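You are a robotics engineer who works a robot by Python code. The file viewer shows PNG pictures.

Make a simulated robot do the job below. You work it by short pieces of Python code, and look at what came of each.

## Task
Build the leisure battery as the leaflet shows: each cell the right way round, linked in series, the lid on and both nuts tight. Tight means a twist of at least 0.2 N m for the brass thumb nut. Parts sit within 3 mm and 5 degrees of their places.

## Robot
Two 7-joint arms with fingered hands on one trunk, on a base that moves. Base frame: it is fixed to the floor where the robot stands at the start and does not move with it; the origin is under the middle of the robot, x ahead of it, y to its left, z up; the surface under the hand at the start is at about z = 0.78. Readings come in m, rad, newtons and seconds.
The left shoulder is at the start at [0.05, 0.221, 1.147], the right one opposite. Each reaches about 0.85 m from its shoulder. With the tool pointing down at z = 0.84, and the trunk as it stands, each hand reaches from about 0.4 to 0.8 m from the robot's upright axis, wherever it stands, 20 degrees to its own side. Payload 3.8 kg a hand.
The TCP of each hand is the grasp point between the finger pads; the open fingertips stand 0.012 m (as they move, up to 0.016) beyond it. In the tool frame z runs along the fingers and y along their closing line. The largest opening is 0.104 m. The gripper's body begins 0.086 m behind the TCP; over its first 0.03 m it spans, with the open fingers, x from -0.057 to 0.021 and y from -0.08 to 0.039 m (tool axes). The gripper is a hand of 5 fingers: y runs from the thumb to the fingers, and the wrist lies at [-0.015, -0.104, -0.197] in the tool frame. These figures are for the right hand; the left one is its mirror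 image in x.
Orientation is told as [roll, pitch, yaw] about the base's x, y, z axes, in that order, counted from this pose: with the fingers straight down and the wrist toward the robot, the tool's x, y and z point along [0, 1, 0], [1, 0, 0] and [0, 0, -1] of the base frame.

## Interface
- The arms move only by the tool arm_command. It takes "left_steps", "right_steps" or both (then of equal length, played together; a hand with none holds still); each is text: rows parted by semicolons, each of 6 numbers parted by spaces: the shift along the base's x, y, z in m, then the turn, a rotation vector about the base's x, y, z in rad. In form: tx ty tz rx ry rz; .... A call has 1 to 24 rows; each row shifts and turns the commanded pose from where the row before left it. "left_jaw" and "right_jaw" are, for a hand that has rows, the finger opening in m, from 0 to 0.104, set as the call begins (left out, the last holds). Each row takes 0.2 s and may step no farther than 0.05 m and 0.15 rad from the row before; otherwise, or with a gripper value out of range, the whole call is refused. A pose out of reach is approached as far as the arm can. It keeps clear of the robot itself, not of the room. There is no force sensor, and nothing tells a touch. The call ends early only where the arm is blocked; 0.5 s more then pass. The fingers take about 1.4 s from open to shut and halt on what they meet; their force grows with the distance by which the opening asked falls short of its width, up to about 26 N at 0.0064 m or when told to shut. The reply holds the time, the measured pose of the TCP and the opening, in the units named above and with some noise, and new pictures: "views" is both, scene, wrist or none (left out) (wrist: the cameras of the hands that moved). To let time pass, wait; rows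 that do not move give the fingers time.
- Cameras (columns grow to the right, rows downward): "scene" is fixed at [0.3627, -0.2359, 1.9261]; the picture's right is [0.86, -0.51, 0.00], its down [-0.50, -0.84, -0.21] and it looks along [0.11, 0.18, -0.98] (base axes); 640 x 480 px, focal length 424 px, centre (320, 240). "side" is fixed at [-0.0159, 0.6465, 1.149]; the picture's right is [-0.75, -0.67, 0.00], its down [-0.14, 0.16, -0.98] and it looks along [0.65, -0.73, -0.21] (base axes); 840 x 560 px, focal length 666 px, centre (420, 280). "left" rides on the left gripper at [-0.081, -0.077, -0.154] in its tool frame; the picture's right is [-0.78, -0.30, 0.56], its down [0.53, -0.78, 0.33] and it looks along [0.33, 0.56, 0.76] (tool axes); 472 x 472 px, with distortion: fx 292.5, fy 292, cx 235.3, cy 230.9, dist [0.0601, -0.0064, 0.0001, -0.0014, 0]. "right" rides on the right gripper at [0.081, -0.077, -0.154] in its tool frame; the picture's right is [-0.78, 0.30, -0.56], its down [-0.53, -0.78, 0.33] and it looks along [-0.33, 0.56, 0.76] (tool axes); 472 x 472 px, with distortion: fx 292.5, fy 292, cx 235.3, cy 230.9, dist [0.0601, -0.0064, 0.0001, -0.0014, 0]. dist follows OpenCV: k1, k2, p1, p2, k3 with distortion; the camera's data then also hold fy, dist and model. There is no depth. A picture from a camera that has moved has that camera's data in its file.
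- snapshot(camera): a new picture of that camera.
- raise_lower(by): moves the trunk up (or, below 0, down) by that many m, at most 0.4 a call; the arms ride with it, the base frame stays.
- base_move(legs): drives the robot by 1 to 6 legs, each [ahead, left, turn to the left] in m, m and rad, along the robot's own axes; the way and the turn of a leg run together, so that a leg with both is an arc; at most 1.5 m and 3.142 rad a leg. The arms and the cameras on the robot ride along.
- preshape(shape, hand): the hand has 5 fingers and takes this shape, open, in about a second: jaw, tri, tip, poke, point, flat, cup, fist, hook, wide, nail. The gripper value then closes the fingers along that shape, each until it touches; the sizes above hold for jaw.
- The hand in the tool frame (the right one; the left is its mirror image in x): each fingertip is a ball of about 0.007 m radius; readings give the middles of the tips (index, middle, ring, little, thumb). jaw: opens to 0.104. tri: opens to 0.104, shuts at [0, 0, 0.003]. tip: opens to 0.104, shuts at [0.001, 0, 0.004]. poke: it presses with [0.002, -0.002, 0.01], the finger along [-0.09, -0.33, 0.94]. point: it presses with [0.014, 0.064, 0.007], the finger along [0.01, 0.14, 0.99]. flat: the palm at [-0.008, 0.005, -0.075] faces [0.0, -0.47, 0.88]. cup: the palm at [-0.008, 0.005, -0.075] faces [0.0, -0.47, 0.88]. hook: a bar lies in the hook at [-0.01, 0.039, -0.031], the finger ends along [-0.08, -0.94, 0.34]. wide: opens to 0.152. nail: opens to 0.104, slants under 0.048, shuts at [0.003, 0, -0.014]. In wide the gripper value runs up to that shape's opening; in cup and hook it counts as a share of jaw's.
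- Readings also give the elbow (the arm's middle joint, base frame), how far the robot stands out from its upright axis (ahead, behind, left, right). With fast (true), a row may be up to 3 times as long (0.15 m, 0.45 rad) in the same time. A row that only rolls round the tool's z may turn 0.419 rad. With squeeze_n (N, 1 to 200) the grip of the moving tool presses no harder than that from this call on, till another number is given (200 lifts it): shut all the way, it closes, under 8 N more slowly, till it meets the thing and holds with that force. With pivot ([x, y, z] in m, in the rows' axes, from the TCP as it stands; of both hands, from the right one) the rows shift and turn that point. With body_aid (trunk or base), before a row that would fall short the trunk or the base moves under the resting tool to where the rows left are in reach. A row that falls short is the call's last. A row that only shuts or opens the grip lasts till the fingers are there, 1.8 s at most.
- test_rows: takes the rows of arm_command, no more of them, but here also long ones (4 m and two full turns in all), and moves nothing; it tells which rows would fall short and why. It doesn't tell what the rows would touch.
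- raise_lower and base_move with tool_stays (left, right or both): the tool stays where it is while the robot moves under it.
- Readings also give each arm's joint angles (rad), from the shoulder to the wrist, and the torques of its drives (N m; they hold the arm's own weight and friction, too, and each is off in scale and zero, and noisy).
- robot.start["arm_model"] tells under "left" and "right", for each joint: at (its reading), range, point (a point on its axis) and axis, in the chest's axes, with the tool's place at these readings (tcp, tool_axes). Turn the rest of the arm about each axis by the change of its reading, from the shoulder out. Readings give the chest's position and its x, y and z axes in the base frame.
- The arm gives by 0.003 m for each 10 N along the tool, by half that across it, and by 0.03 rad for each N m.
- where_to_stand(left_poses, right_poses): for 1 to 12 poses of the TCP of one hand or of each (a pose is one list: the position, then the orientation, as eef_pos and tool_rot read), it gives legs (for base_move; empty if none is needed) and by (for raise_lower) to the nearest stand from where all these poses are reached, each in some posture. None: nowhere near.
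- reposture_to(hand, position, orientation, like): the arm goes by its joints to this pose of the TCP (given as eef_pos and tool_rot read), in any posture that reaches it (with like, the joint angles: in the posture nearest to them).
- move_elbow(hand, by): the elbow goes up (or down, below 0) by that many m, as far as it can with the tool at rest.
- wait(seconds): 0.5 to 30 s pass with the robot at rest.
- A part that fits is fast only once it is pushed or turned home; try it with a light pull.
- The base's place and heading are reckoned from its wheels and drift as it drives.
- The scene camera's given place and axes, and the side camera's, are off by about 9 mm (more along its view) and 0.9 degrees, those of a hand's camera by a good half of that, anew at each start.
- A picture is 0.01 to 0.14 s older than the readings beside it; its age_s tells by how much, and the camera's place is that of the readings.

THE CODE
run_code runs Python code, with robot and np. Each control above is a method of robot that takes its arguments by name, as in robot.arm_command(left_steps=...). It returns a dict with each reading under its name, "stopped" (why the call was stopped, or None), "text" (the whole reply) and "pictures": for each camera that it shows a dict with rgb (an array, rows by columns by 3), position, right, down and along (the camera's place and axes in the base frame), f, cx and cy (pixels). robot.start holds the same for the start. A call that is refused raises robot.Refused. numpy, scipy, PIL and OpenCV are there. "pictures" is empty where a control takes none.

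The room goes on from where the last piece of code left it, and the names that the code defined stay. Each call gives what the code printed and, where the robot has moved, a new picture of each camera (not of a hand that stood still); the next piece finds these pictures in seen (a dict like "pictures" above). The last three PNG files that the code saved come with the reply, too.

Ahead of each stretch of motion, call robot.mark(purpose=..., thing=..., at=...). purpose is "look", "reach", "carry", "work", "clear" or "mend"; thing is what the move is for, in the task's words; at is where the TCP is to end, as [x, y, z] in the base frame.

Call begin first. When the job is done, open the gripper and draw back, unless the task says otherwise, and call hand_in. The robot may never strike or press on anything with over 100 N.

Request:
begin()

```text
The code runs in /workdir/runs/start0.
time: 0.0
left_eef_pos: [0.4624, 0.0272, 1.081]
left_tool_rot: [0.0, 0.0, 0.001]
left_width: 0.1037
left_shape: jaw
left_fingertips: [[-0.0058, 0.0578, 0.0035], [0.011, 0.0592, 0.0046], [0.0277, 0.0602, -0.0003], [0.0434, 0.0564, -0.0191], [0.0001, -0.0583, 0.0031]]
left_joint angles: [1.48, 0.414, -0.937, 2.026, 0.881, -2.011, 1.189]
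left_joint torques: [13.84, -0.35, 7.98, -0.42, -0.81, 0.38, -0.15]
left_elbow: [0.3223, 0.3165, 1.0989]
right_eef_pos: [0.4836, -0.3468, 1.1782]
right_tool_rot: [0.001, -0.001, 0.0]
right_width: 0.1035
right_shape: jaw
right_fingertips: [[0.0064, 0.0579, 0.0035], [-0.0114, 0.0591, 0.0035], [-0.0279, 0.0588, 0.0001], [-0.0425, 0.0571, -0.019], [0.0003, -0.0587, 0.002]]
right_joint angles: [1.438, 1.136, -0.504, 1.836, -1.861, 1.836, -2.674]
right_joint torques: [12.25, 3.97, 7.04, 0.79, -0.26, -0.82, 0.12]
right_elbow: [0.1891, -0.4803, 1.1345]
trunk travel left (down, up): [-0.225, 0.231]
robot x, y, heading: [0.0024, 0.0039, -0.001]
stands out: [0.56, 0.322, 0.382, 0.556]
chest position: [0.0116, -0.0001, 1.1526]
chest axes: [[0.99, 0.0, -0.1411], [0.0, 1.0, 0.0001], [0.1411, -0.0001, 0.99]]
at 0 s; pictures: scene, right, left, side
```

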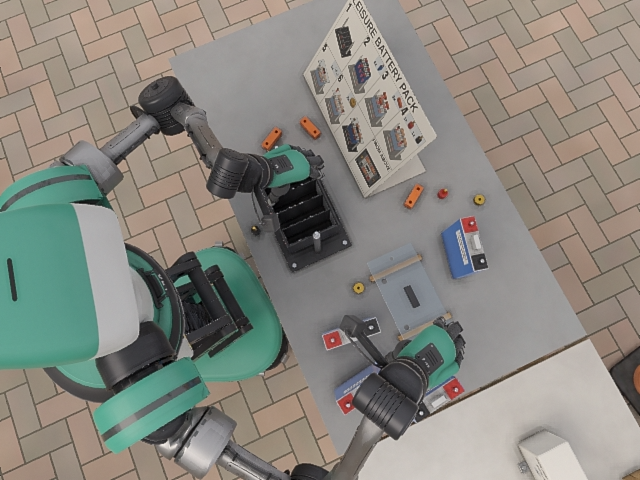

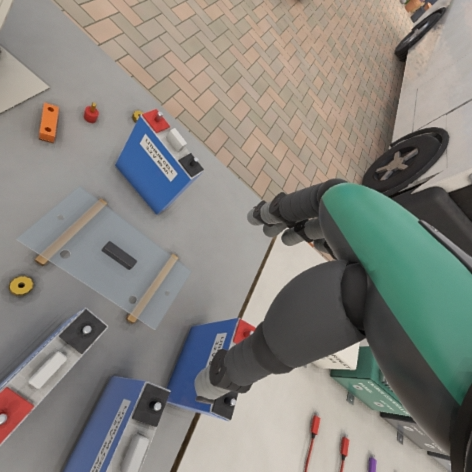

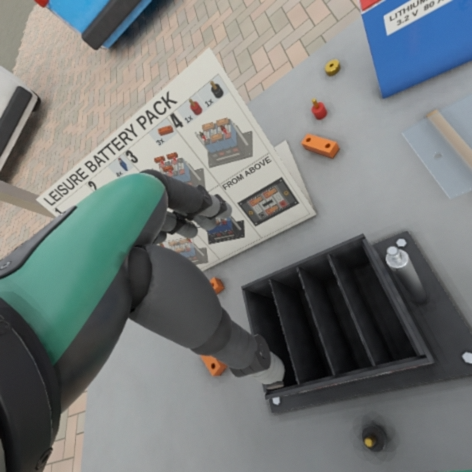

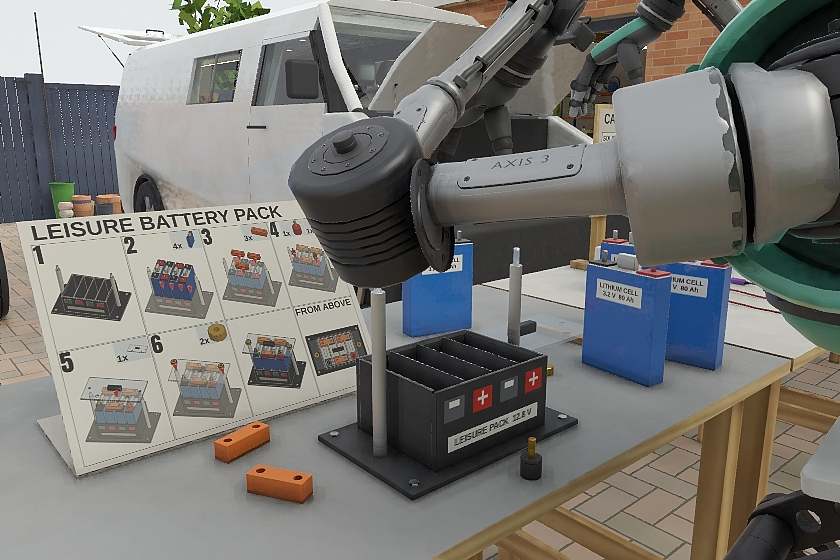

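```python
from PIL import Image
import cv2, json
P=robot.start['pictures']
for k,v in P.items():
    print(k,{a:(b if a!='rgb' else b.shape) for a,b in v.items()})
def crop(img,box,s,name):
    im=Image.fromarray(img).crop(box)
    im=im.resize((int(im.width*s),int(im.height*s)),Image.LANCZOS); im.save(name)
crop(P['side']['rgb'],(10,190,380,480),4,'a.png')
crop(P['scene']['rgb'],(230,0,520,230),5,'b.png')
crop(P['scene']['rgb'],(230,180,520,450),5,'c.png')
print(robot.start.keys())
print(robot.start['arm_model'])
```

```text
scene {'position': array([ 0.3627, -0.2359,  1.9261]), 'right': array([ 0.8575, -0.5145,  0.    ]), 'down': array([-0.5035, -0.8391, -0.206 ]), 'along': array([ 0.106 ,  0.1766, -0.9786]), 'f': 423.6, 'cx': 320.0, 'cy': 240.0, 'age_s': 0.057, 'rgb': (480, 640, 3)}
right {'position': array([ 0.4064, -0.2662,  1.3338]), 'right': array([ 0.2957, -0.7761,  0.5571]), 'down': array([-0.7769, -0.5347, -0.3325]), 'along': array([ 0.5559, -0.3344, -0.761 ]), 'f': 292.5, 'cx': 235.3, 'cy': 230.9, 'fy': 292.0, 'dist': array([ 0.0601, -0.0064,  0.0001, -0.0014,  0.    ]), 'model': 'radial', 'age_s': 0.028, 'rgb': (472, 472, 3)}
left {'position': array([ 0.3856, -0.0544,  1.2342]), 'right': array([-0.2959, -0.7758, -0.5573]), 'down': array([-0.7772,  0.5347, -0.3318]), 'along': array([ 0.5554,  0.3349, -0.7612]), 'f': 292.5, 'cx': 235.3, 'cy': 230.9, 'fy': 292.0, 'dist': array([ 0.0601, -0.0064,  0.0001, -0.0014,  0.    ]), 'model': 'radial', 'age_s': 0.053, 'rgb': (472, 472, 3)}
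side {'position': array([-0.0159,  0.6465,  1.149 ]), 'right': array([-0.7456, -0.6664,  0.    ]), 'down': array([-0.1395,  0.1561, -0.9778]), 'along': array([ 0.6516, -0.7291, -0.2094]), 'f': 666.2, 'cx': 420.0, 'cy': 280.0, 'age_s': 0.072, 'rgb': (560, 840, 3)}
dict_keys(['stopped', 'text', 'time', 'left_eef_pos', 'left_tool_rot', 'left_width', 'left_shape', 'left_fingertips', 'left_joint angles', 'left_joint torques', 'left_elbow', 'right_eef_pos', 'right_tool_rot', 'right_width', 'right_shape', 'right_fingertips', 'right_joint angles', 'right_joint torques', 'right_elbow', 'trunk travel left (down, up)', 'robot x, y, heading', 'stands out', 'chest position', 'chest axes', 'pictures', 'arm_model'])
{'left': {'at': [1.47969, 0.41364, -0.93777, 2.02668, 0.88087, -2.0101, 1.18892], 'range': [[-1.15192, 2.96706], [-0.40143, 2.56563], [-2.56563, 2.56563], [0.03491, 2.51327], [-2.86234, 2.86234], [-2.00713, 2.00713], [-3.00197, 3.00197]], 'point': [[0.0397, 0.1522, 0.0002], [0.0397, 0.2212, 0.0002], [0.1196, 0.2564, -0.0071], [0.3171, 0.3167, -0.0075], [0.3396, 0.2297, 0.0542], [0.3254, 0.0424, 0.1744], [0.3644, 0.0424, 0.1356]], 'axis': [[0.0, -1.0, 0.0001], [0.0908, 0.0001, 0.9959], [-0.9119, -0.402, 0.0831], [0.1637, -0.5418, -0.8244], [0.0634, 0.8397, -0.5393], [-0.6551, -0.3726, -0.6572], [-0.7084, 0.0004, 0.7059]], 'slides': [False, False, False, False, False, False, False], 'tcp': [0.4566, 0.0273, -0.0061], 'tool_axes': [[0.0003, 1.0, -0.0002], [0.99, -0.0002, 0.1409], [0.1409, -0.0003, -0.99]]}, 'right': {'at': [1.4378, 1.13691, -0.50475, 1.83644, -1.86087, 1.83661, -2.67472], 'range': [[-1.15192, 2.96706], [-0.40143, 2.56563], [-2.56563, 2.56563], [0.03491, 2.51327], [-2.86234, 2.86234], [-2.00713, 2.00713], [-3.00197, 3.00197]], 'point': [[0.0397, -0.152, 0.0002],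 [0.0397, -0.221, 0.0002], [0.0762, -0.3005, -0.0046], [0.1777, -0.4799, 0.008], [0.2381, -0.4587, 0.0962], [0.3322, -0.3618, 0.2736], [0.3712, -0.3618, 0.2348]], 'axis': [[0.0, -1.0, 0.0001], [-0.1324, -0.0001, -0.9912], [0.4168, -0.9073, -0.0556], [-0.7232, -0.368, 0.5845], [0.422, 0.4345, 0.7957], [-0.317, 0.893, -0.3194], [0.7086, -0.0008, -0.7056]], 'slides': [False, False, False, False, False, False, False], 'tcp': [0.4635, -0.3469, 0.0931], 'tool_axes': [[0.0007, 1.0, -0.0005], [0.99, -0.0006, 0.1413], [0.1413, -0.0006, -0.99]]}}
at 0 s; pictures: a.png, b.png, c.png
```

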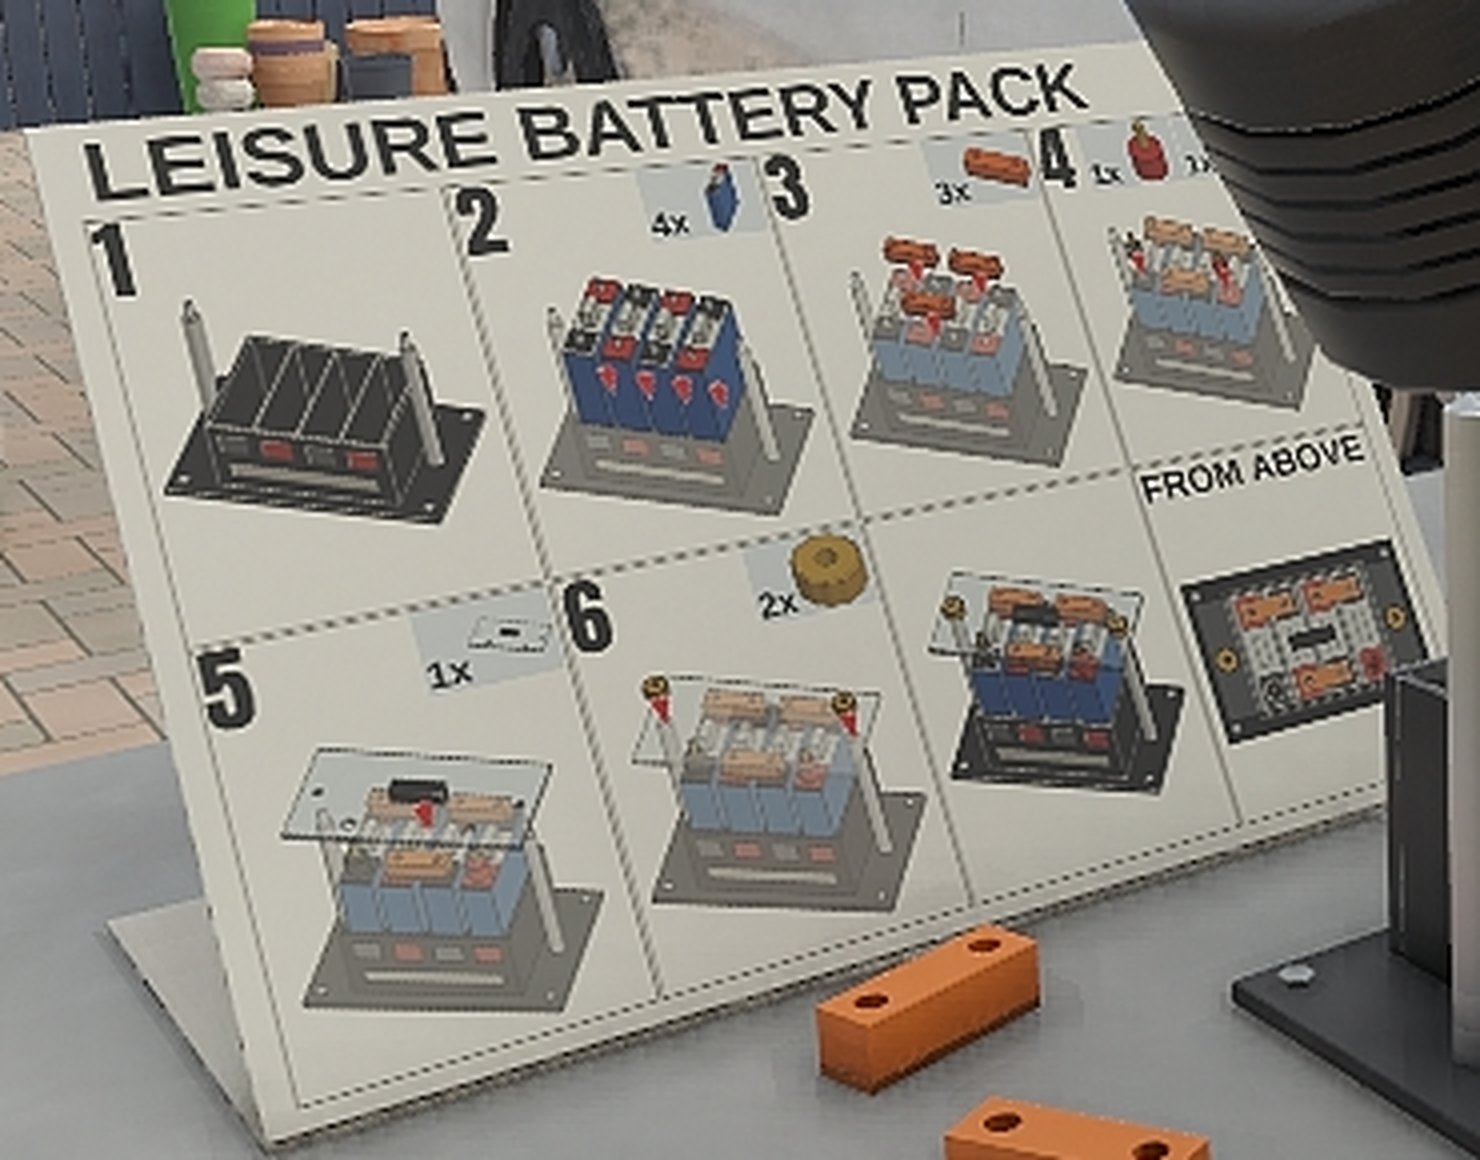

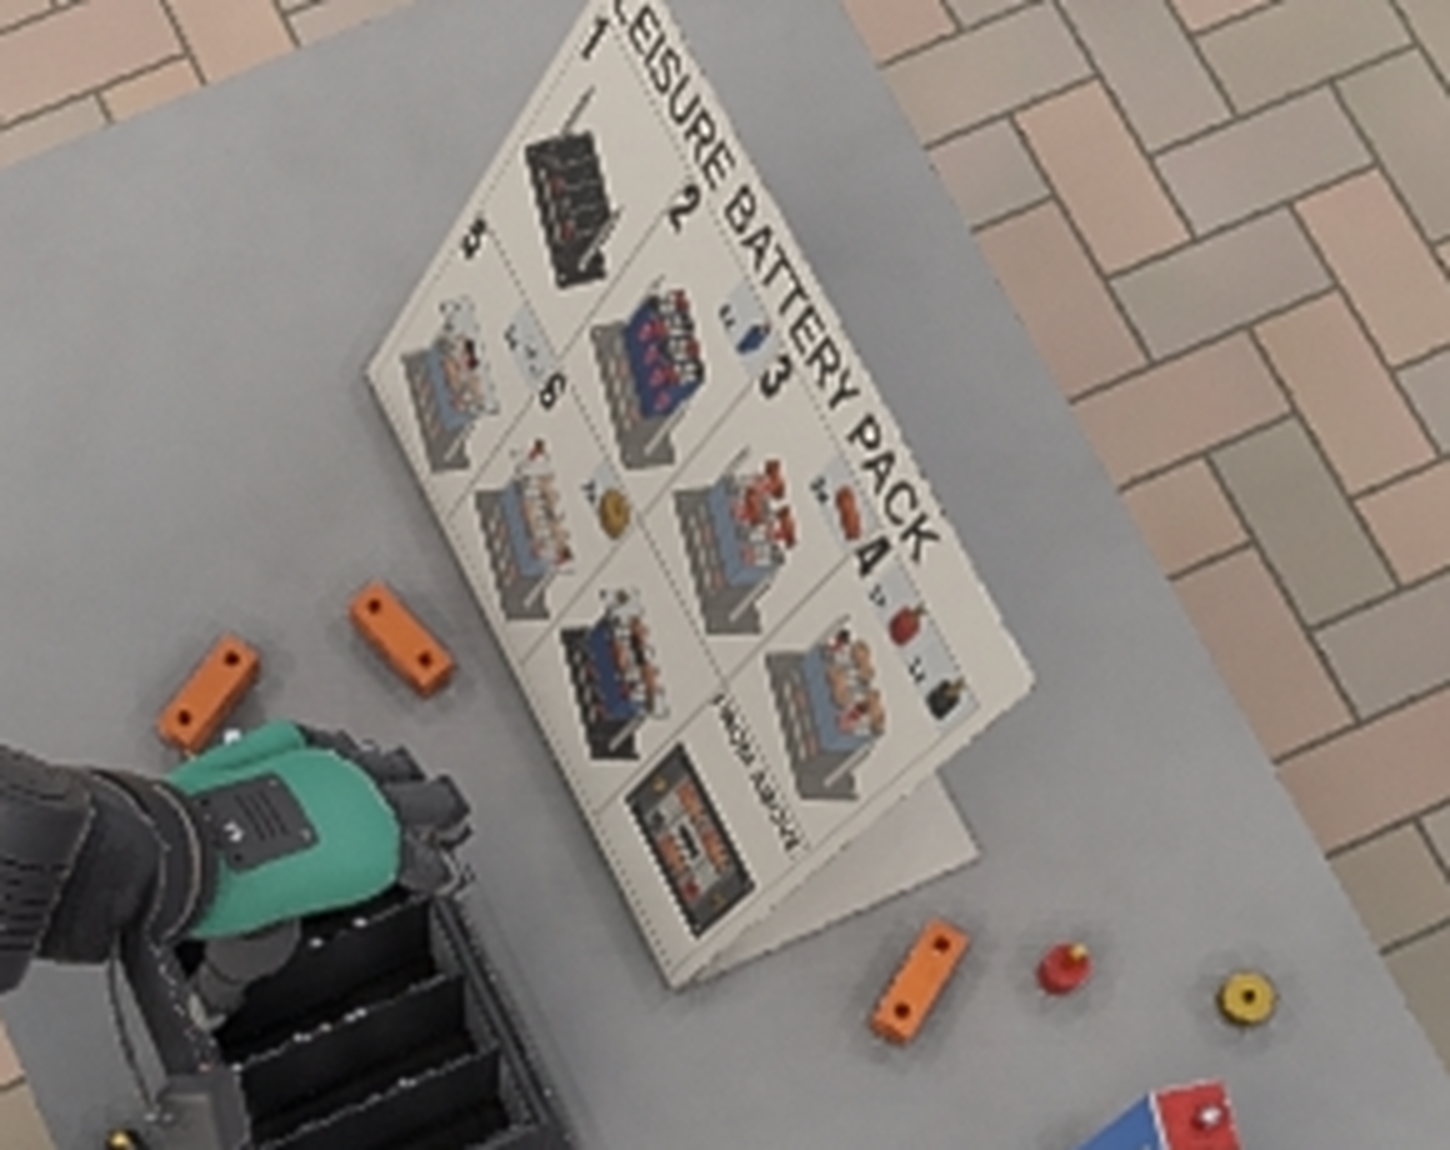

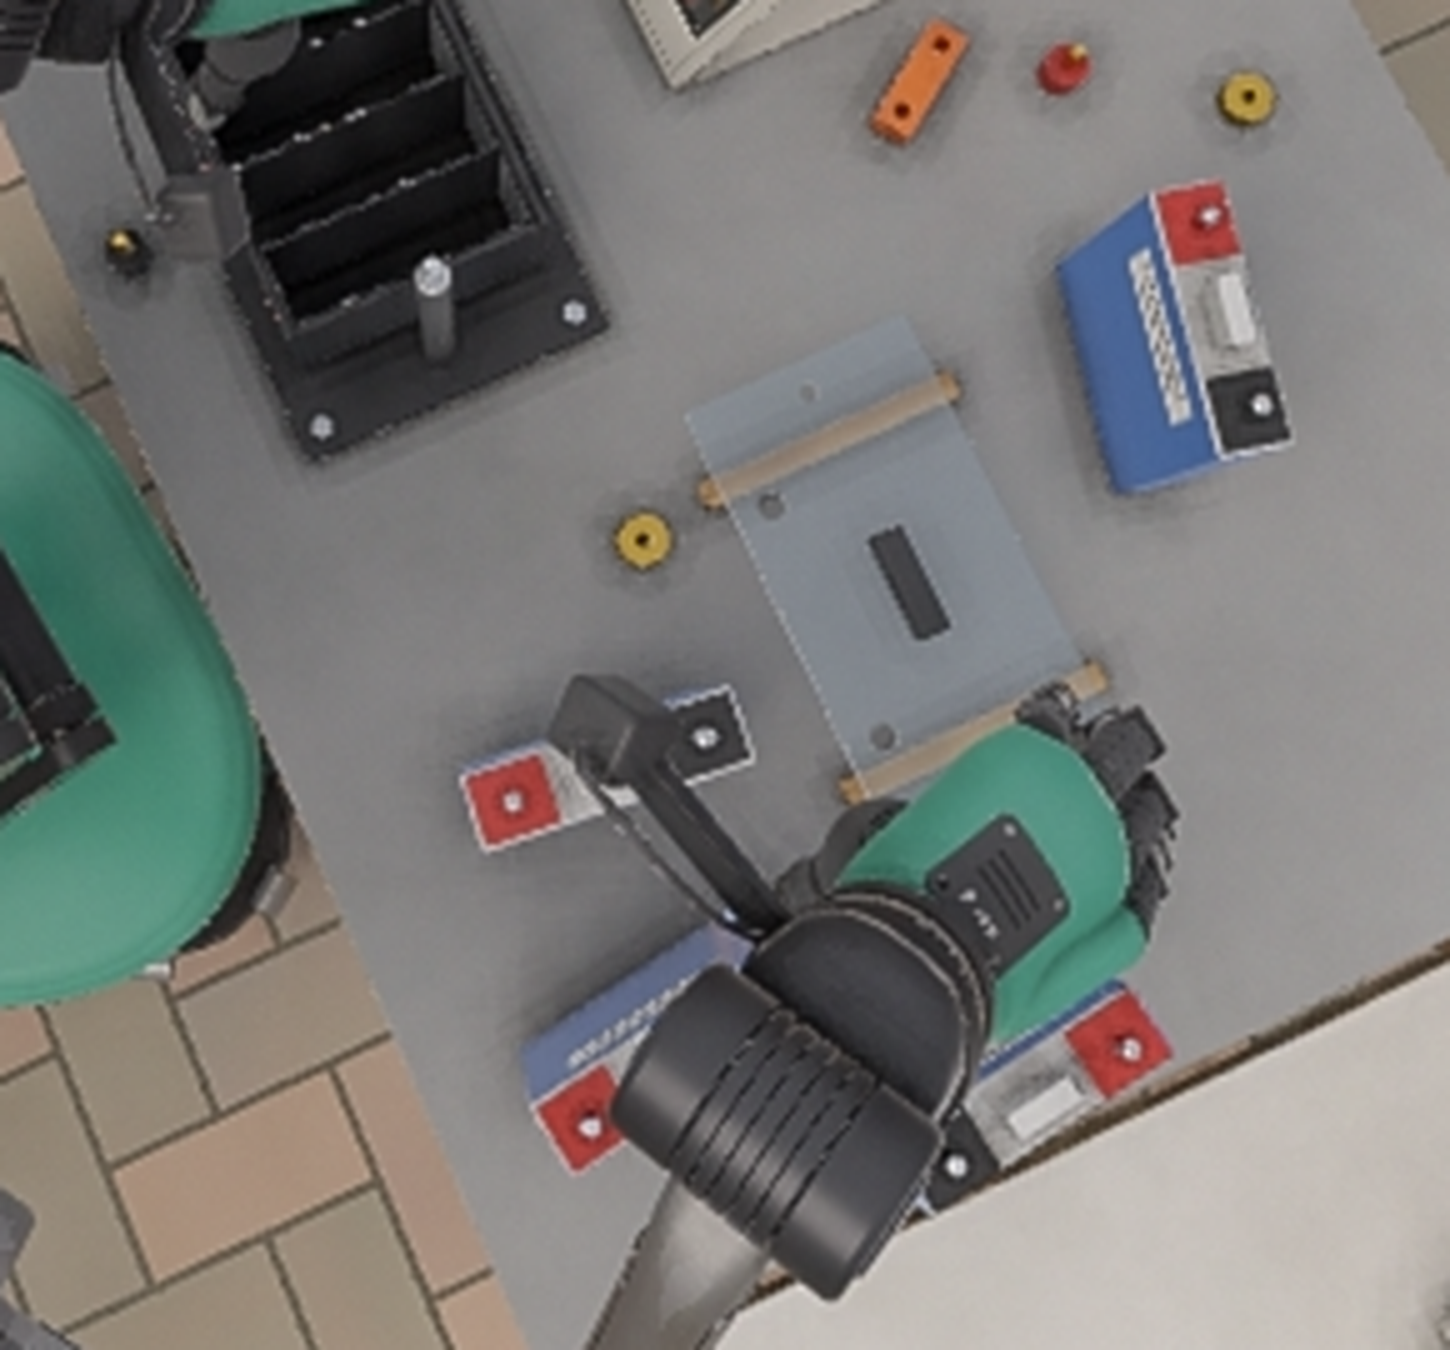

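```python
def snap(cam,n=4):
    ims=[];
    for i in range(n):
        r=robot.snapshot(camera=cam); p=r['pictures'][cam]; ims.append(p['rgb'].astype(np.float32))
    p=dict(p); p['rgb']=np.clip(np.mean(ims,0)+.5,0,255).astype(np.uint8); p['r']={k:v for k,v in r.items() if k not in('pictures','text')}
    return p
S0={c:snap(c,6) for c in ['scene','side','left','right']}
crop(S0['side']['rgb'],(300,200,760,520),3.4,'a.png')
crop(S0['left']['rgb'],(130,40,472,472),3.4,'b.png')
crop(S0['right']['rgb'],(0,80,280,472),3.6,'c.png')
print(robot.snapshot(camera='scene')['text'])
```

```text
taken
at 0 s; pictures: a.png, b.png, c.png
```

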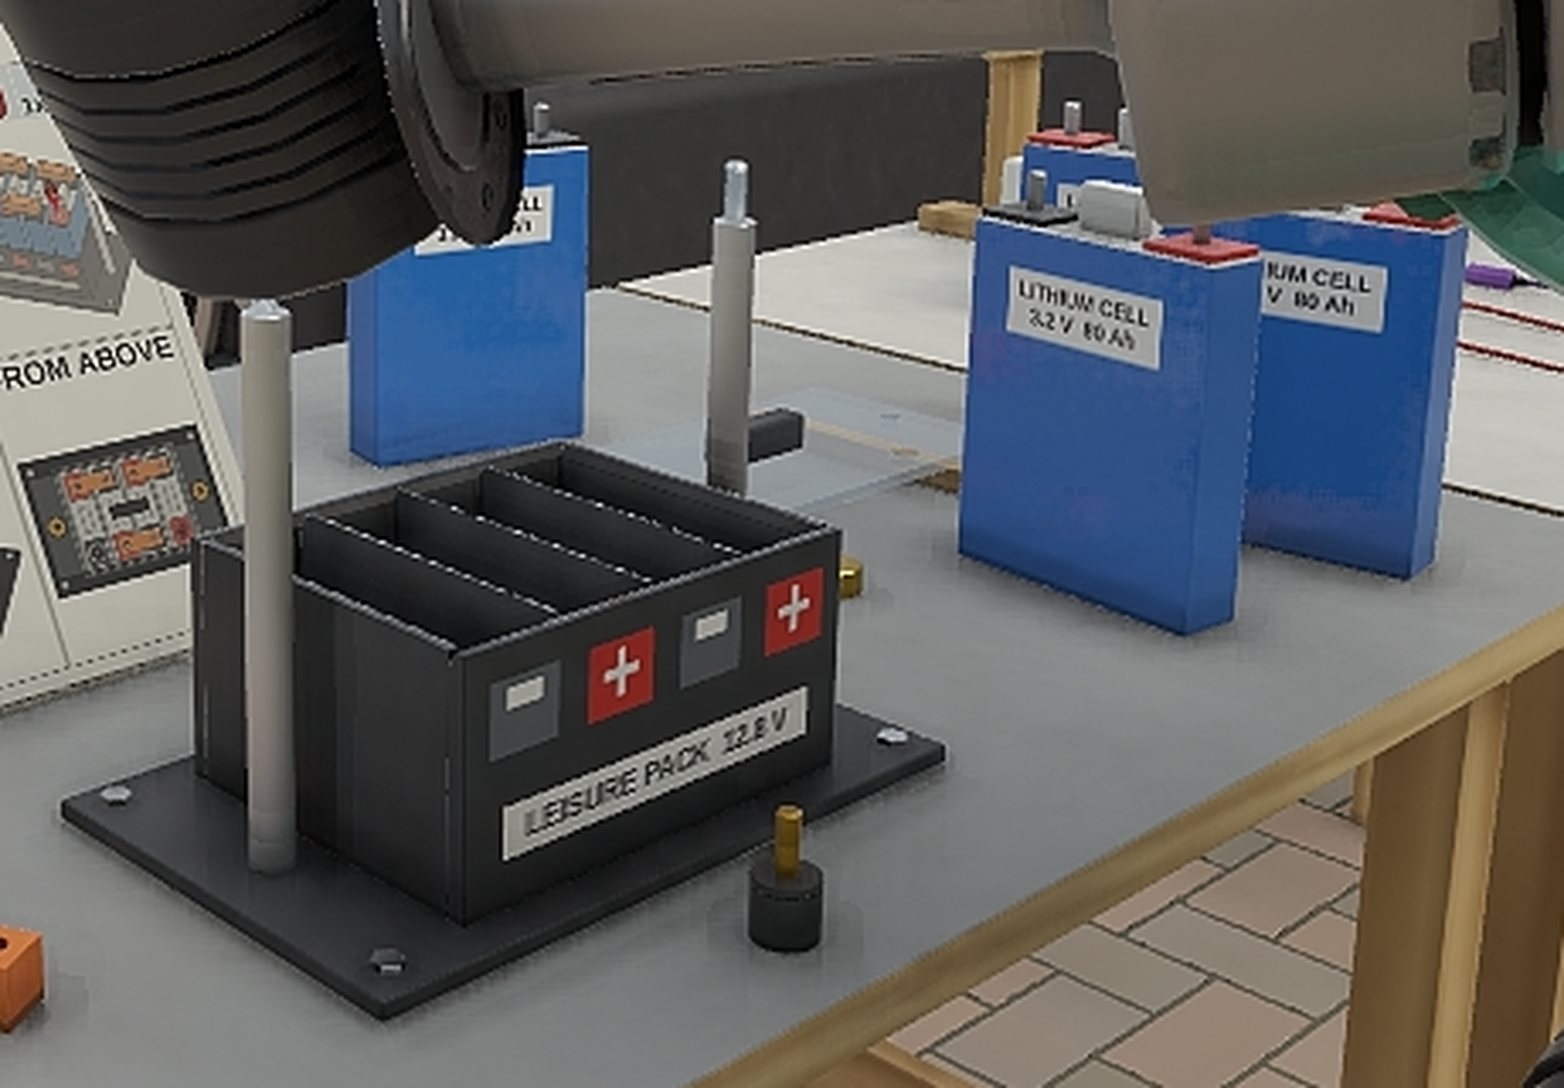

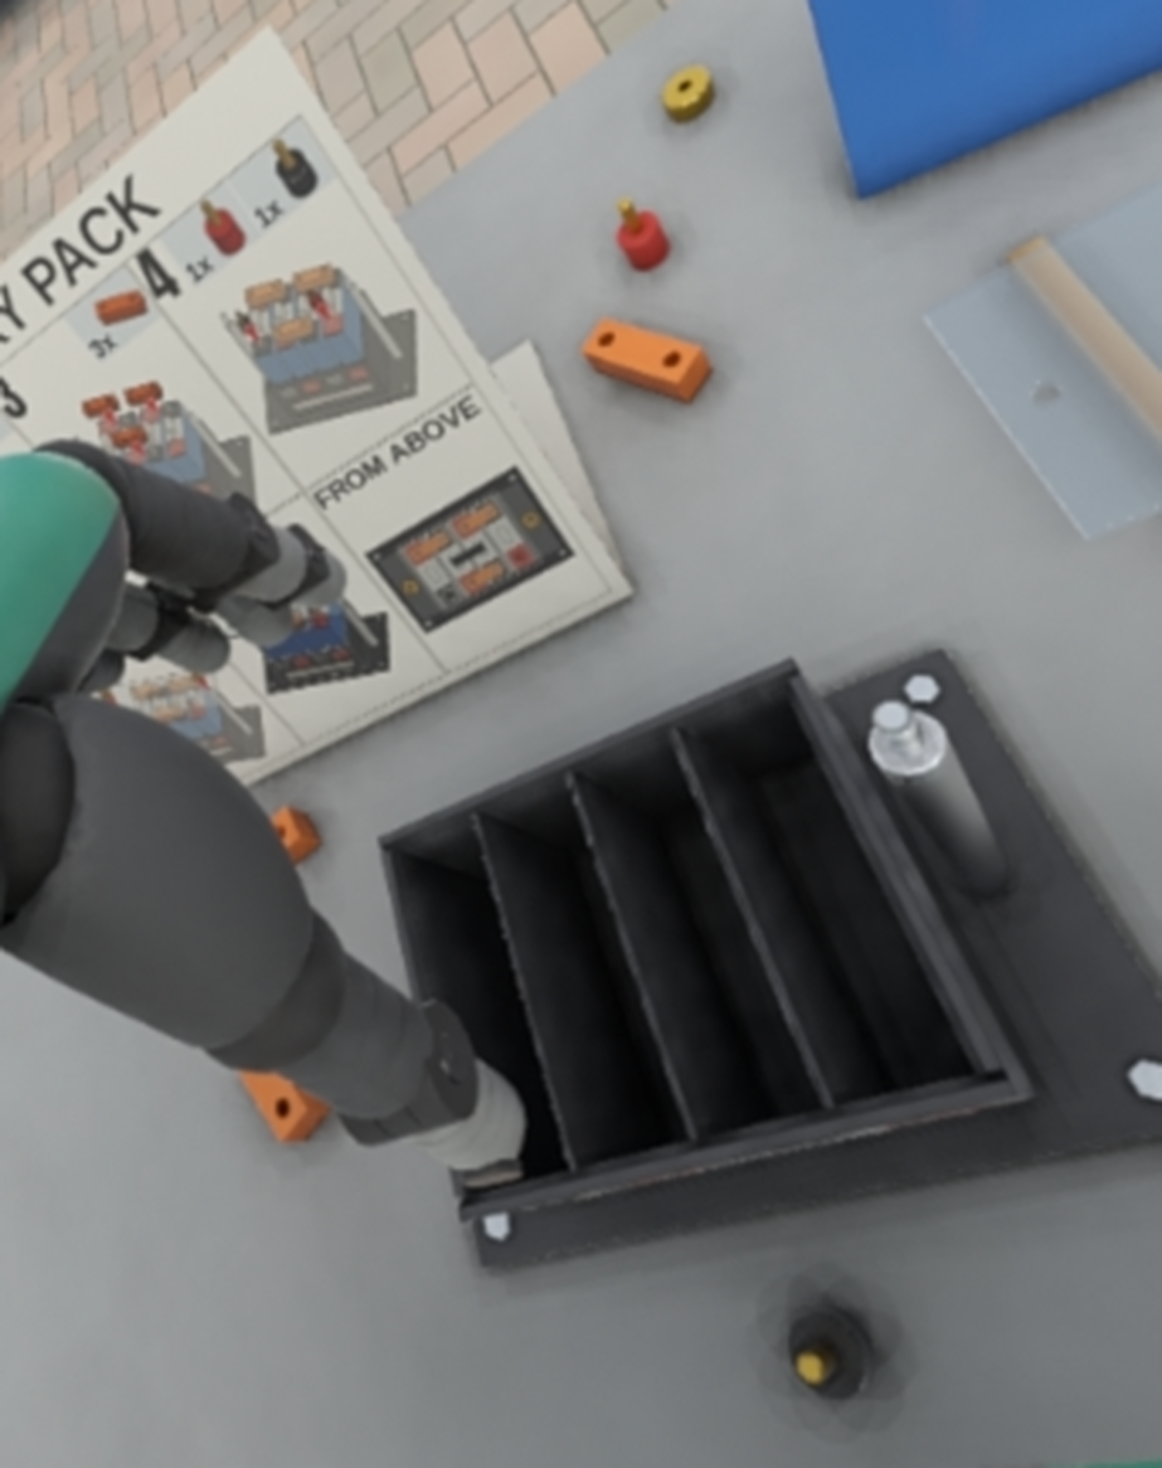

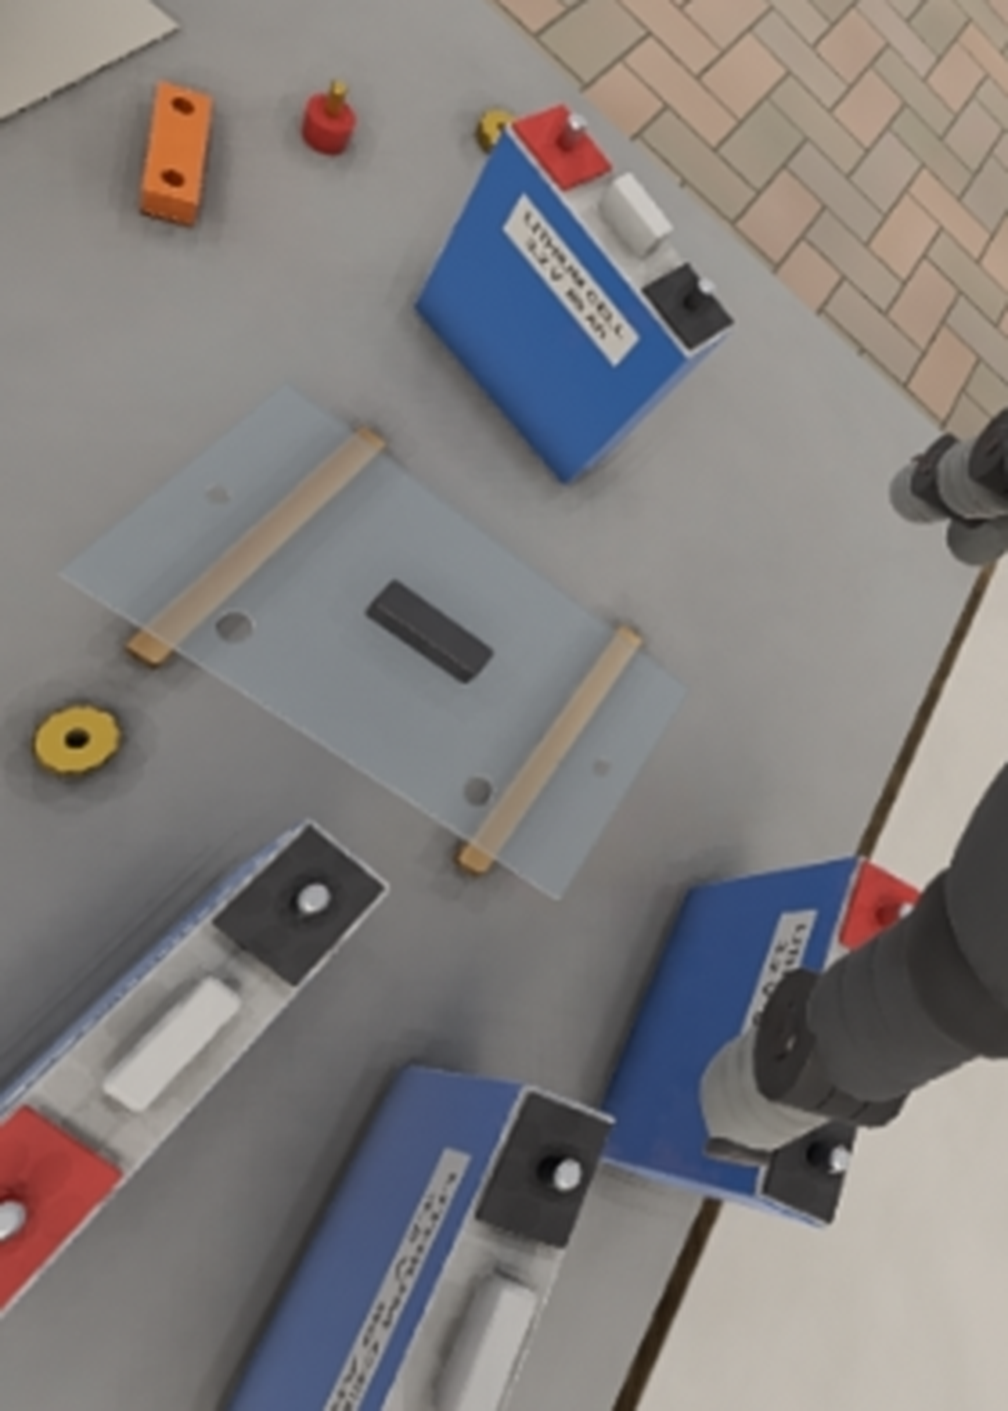

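```python
from scipy.spatial.transform import Rotation as Rot
from scipy.optimize import least_squares
from PIL import ImageDraw
np.set_printoptions(precision=4,suppress=True,linewidth=160)
def camR(p):
    M=np.array([p['right'],p['down'],p['along']],float).T
    u,s,vt=np.linalg.svd(M); return u@vt
def proj(p,X,d=None):
    X=np.atleast_2d(X); R=camR(p); c=np.array(p['position'],float)
    if d is not None:
        c=c+R@d[:3]; R=R@Rot.from_rotvec(d[3:6]).as_matrix()
    Y=(X-c)@R; x=Y[:,0]/Y[:,2]; y=Y[:,1]/Y[:,2]
    if 'dist' in p:
        k1,k2,p1,p2,k3=p['dist']; r2=x*x+y*y; g=1+k1*r2+k2*r2*r2+k3*r2**3
        x,y=x*g+2*p1*x*y+p2*(r2+2*x*x), y*g+p1*(r2+2*y*y)+2*p2*x*y
    return np.stack([p['f']*x+p['cx'],p.get('fy',p['f'])*y+p['cy']],1)
def ray(p,uv,d=None):
    R=camR(p); c=np.array(p['position'],float)
    if d is not None:
        c=c+R@d[:3]; R=R@Rot.from_rotvec(d[3:6]).as_matrix()
    K=np.array([[p['f'],0,p['cx']],[0,p.get('fy',p['f']),p['cy']],[0,0,1.]])
    xy=cv2.undistortPoints(np.array([[uv]],float),K,np.array(p.get('dist',np.zeros(5)),float))[0,0]
    v=R@np.array([xy[0],xy[1],1]); return c,v/np.linalg.norm(v)
def onz(p,uv,z,d=None):
    c,v=ray(p,uv,d); return c+v*(z-c[2])/v[2]
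def cv(o,s,D): return {k:(o[0]+v[0]/s,o[1]+v[1]/s) for k,v in D.items()}
ob={}
ob['side']=cv((300,200),3.4,dict(bA=(117,794),bB=(388,959),bC=(892,735),pRt=(736,162),pRs=(734,222),kNL=(458,652),kNR=(840,530),kFR=(565,442),kFL=(192,537),capB=(789,810),c1b=(1037,173),c3r=(1072,104),c4b=(541,105),lh2=(904,452),lh4=(891,414)))
ob['side'].update(cv((10,190),4,dict(l2a=(984,944),l2b=(870,1000),l1a=(1002,1122),l1b=(1150,1151))))
ob['scene']=cv((230,180),5,dict(bC=(322,427),bD=(574,313),pRt=(433,270),capB=(122,241),n1=(643,540),n2=(1248,97),capR=(1078,52),l3a=(941,44),l3b=(902,110),c4r=(1211,215),c4b=(1263,405),c1r=(513,802),c1b=(706,737),c2r=(590,1127),c3r=(1131,1049),c3b=(957,1167),lh1=(808,391),lh3=(771,506),lh2=(883,737)))
ob['scene'].update(cv((230,0),5,dict(l2b=(374,606),l2a=(425,660),l1a=(232,659),l1b=(184,717))))
ob['left']=cv((130,40),3.4,dict(bD=(922,688),bC=(1148,1080),bB=(496,1225),pRt=(892,716),pRs=(908,742),capB=(811,1366),capR=(625,207),n2=(686,87),l3a=(606,339),l3b=(672,358),lh1=(1046,391),kFR=(795,658),kFL=(380,840),kNR=(1032,1097),kNL=(461,1220),l1b=(283,1107)))
ob['right']=cv((0,80),3.6,dict(l3a=(182,105),l3b=(172,177),capR=(338,86),c4r=(577,122),c4b=(706,287),n1=(77,738),lh1=(217,494),lh3=(234,626),lh2=(478,791),lh4=(601,767),c1b=(314,898),c1r=(8,1222),c3b=(839,1161),c3r=(908,910)))
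def tri(obs):
    A=np.zeros((3,3));b=np.zeros(3)
    for p,uv,d in obs:
        c,v=ray(p,uv,d); M=np.eye(3)-np.outer(v,v); A+=M; b+=M@c
    return np.linalg.solve(A,b)
cams=['scene','side','left','right']
names=sorted({k for c in cams for k in ob[c] if sum(k in ob[e] for e in cams)>1})
X0=np.array([tri([(S0[c],ob[c][k],None) for c in cams if k in ob[c]]) for k in names])
sig={'scene':np.array([.005,.005,.009,.009,.009,.009]),'side':np.array([.005,.005,.009,.009,.009,.009]),'left':np.array([.003]*3+[.005]*3),'right':np.array([.003]*3+[.005]*3)}
groups=[['bA','bB','bC','bD'],['kNL','kNR','kFL','kFR'],['l1a','l1b','l2a','l2b','l3a','l3b'],['c1r','c1b','c3r','c3b','c4r','c4b'],['lh1','lh2','lh3','lh4'],['n1','n2'],['capR','capB']]
def res(x):
    D=x[:24].reshape(4,6); X=dict(zip(names,x[24:].reshape(-1,3))); r=[]
    for c,d in zip(cams,D):
        r+=list(d/sig[c])
        for k,uv in ob[c].items():
            if k in X: r+=list((proj(S0[c],X[k],d)[0]-uv)/0.4)
    for g in groups:
        z=np.array([X[k][2] for k in g]); r+=list((z-z.mean())/0.0003)
    r+=list((X['pRt'][:2]-X['pRs'][:2])/0.0003)
    return np.array(r)
sol=least_squares(res,np.r_[np.zeros(24),X0.ravel()],loss='soft_l1')
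DC=dict(zip(cams,sol.x[:24].reshape(4,6))); XX=dict(zip(names,sol.x[24:].reshape(-1,3)))
print(DC)
for k in names: print(k,XX[k],[ (c,np.round(proj(S0[c],XX[k],DC[c])[0]-ob[c][k],1).tolist()) for c in cams if k in ob[c]])
```

```text
Traceback (most recent call last):
  File "code3", line 55, in <module>
    sol=least_squares(res,np.r_[np.zeros(24),X0.ravel()],loss='soft_l1')
  File "code3", line 52, in res
    z=np.array([X[k][2] for k in g]); r+=list((z-z.mean())/0.0003)
                ~^^^
KeyError: 'bA'
at 0 s; pictures: none, as the robot has not moved
```

```python
groups=[[k for k in g if k in names] for g in groups]
sol=least_squares(res,np.r_[np.zeros(24),X0.ravel()],loss='soft_l1')
DC=dict(zip(cams,sol.x[:24].reshape(4,6))); XX=dict(zip(names,sol.x[24:].reshape(-1,3)))
print(DC)
for k in names: print(k,XX[k],[ (c,np.round(proj(S0[c],XX[k],DC[c])[0]-ob[c][k],1).tolist()) for c in cams if k in ob[c]])
```

```text
{'scene': array([ 0.0074, -0.0001, -0.0009, -0.0161, -0.0033,  0.0135]), 'side': array([-0.0009,  0.003 , -0.0006, -0.0122, -0.0041, -0.0014]), 'left': array([ 0.0011, -0.0004, -0.0083,  0.0017, -0.0029, -0.0005]), 'right': array([-0.0033, -0.0011,  0.0001, -0.0025,  0.0057, -0.005 ])}
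bB [0.4145 0.1795 0.784 ] [('side', [-0.1, -0.0]), ('left', [0.1, 0.1])]
bC [ 0.3838 -0.0699  0.784 ] [('scene', [-0.1, -0.4]), ('side', [-0.4, 0.0]), ('left', [0.3, 0.0])]
bD [ 0.5339 -0.0901  0.784 ] [('scene', [0.1, 0.0]), ('left', [-0.0, 0.1])]
c1b [ 0.4557 -0.3071  0.9604] [('scene', [0.2, 0.0]), ('side', [-0.0, -0.1]), ('right', [-0.1, 0.1])]
c1r [ 0.3676 -0.2864  0.9605] [('scene', [0.4, 0.2]), ('right', [-0.1, -0.0])]
c3b [ 0.4478 -0.5151  0.9604] [('scene', [-0.4, 0.0]), ('right', [0.2, -0.1])]
c3r [ 0.5405 -0.5154  0.9605] [('scene', [0.3, 0.0]), ('side', [-0.0, 0.1]), ('right', [-0.2, 0.1])]
c4b [ 0.7542 -0.3158  0.9605] [('scene', [-0.1, 0.0]), ('side', [0.1, 0.1]), ('right', [0.1, -0.2])]
c4r [ 0.7862 -0.2305  0.9604] [('scene', [0.0, 0.1]), ('right', [-0.0, -0.1])]
capB [0.3425 0.0674 0.8167] [('scene', [-0.4, 0.0]), ('side', [-0.1, 0.0]), ('left', [0.1, -0.1])]
capR [ 0.8398 -0.1164  0.8166] [('scene', [-0.1, 0.1]), ('left', [-0.4, -0.8]), ('right', [-0.3, 0.4])]
kFL [0.5577 0.127  0.8734] [('side', [0.1, 0.3]), ('left', [-0.1, -0.1])]
kFR [ 0.5346 -0.0571  0.8732] [('side', [-1.1, -0.8]), ('left', [0.4, 0.3])]
kNL [0.4142 0.1462 0.8735] [('side', [0.7, 1.5]), ('left', [-0.4, -0.4])]
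kNR [ 0.3885 -0.0405  0.8732] [('side', [2.8, -0.4]), ('left', [-0.3, -0.1])]
l1a [0.5375 0.2848 0.7951] [('scene', [-0.2, 0.1]), ('side', [-0.0, -0.2])]
l1b [0.4965 0.2681 0.7951] [('scene', [-0.0, 0.2]), ('side', [-0.1, -0.1]), ('left', [-0.0, 0.1])]
l2a [0.6318 0.2256 0.7952] [('scene', [0.0, 0.0]), ('side', [-0.0, 0.0])]
l2b [0.6245 0.2695 0.7952] [('scene', [0.1, 0.0]), ('side', [0.0, 0.1])]
l3a [ 0.7872 -0.0701  0.7951] [('scene', [0.0, -0.0]), ('left', [-0.0, 0.0]), ('right', [-0.0, 0.0])]
l3b [ 0.7477 -0.0904  0.7952] [('scene', [0.1, -0.0]), ('left', [-0.1, 0.3]), ('right', [0.2, 0.1])]
lh1 [ 0.6165 -0.1945  0.7939] [('scene', [0.1, 0.2]), ('left', [0.1, 0.2]), ('right', [0.0, -0.4])]
lh2 [ 0.5489 -0.3665  0.7938] [('scene', [-0.1, -0.2]), ('side', [0.4, -0.3]), ('right', [0.0, -0.3])]
lh3 [ 0.5656 -0.2349  0.7939] [('scene', [-0.1, -0.1]), ('right', [0.1, 0.0])]
lh4 [ 0.5874 -0.4176  0.794 ] [('side', [-0.1, 0.5]), ('right', [0.1, 0.1])]
n1 [ 0.4991 -0.214   0.7854] [('scene', [0.1, -0.2]), ('right', [0.0, 0.1])]
n2 [ 0.9185 -0.1847  0.7854] [('scene', [-0.0, 0.2]), ('left', [-0.1, -0.0])]
pRs [ 0.4604 -0.0671  0.9731] [('side', [-0.0, -0.1]), ('left', [0.0, 0.1])]
pRt [ 0.4603 -0.067   0.9962] [('scene', [0.0, -0.4]), ('side', [-0.0, 0.1]), ('left', [0.1, -0.1])]
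at 0 s; pictures: none, as the robot has not moved
```

```python
def zoom(p,box,s,name,marks=None,gamma=1.0,d=None,lines=None):
    img=p['rgb'] if isinstance(p,dict) else p
    if gamma!=1: img=(255*(img/255.)**gamma).astype(np.uint8)
    im=Image.fromarray(img).crop(box); im=im.resize((int(im.width*s),int(im.height*s)),Image.BICUBIC)
    dr=ImageDraw.Draw(im)
    if marks is not None:
        for u,v in marks:
            x,y=(u-box[0])*s,(v-box[1])*s
            dr.line([x-5,y,x+5,y],fill=(0,255,0)); dr.line([x,y-5,x,y+5],fill=(0,255,0))
    if lines is not None:
        for L in lines:
            dr.line([((u-box[0])*s,(v-box[1])*s) for u,v in L],fill=(255,0,255))
    if name: im.save(name)
    return im
zoom(S0['side'],(570,220,700,300),11,'a.png')
zoom(S0['right'],(0,290,130,440),9,'b.png')
zoom(S0['right'],(90,95,220,290),7,'c.png')
```

```text
at 0 s; pictures: a.png, b.png, c.png
```

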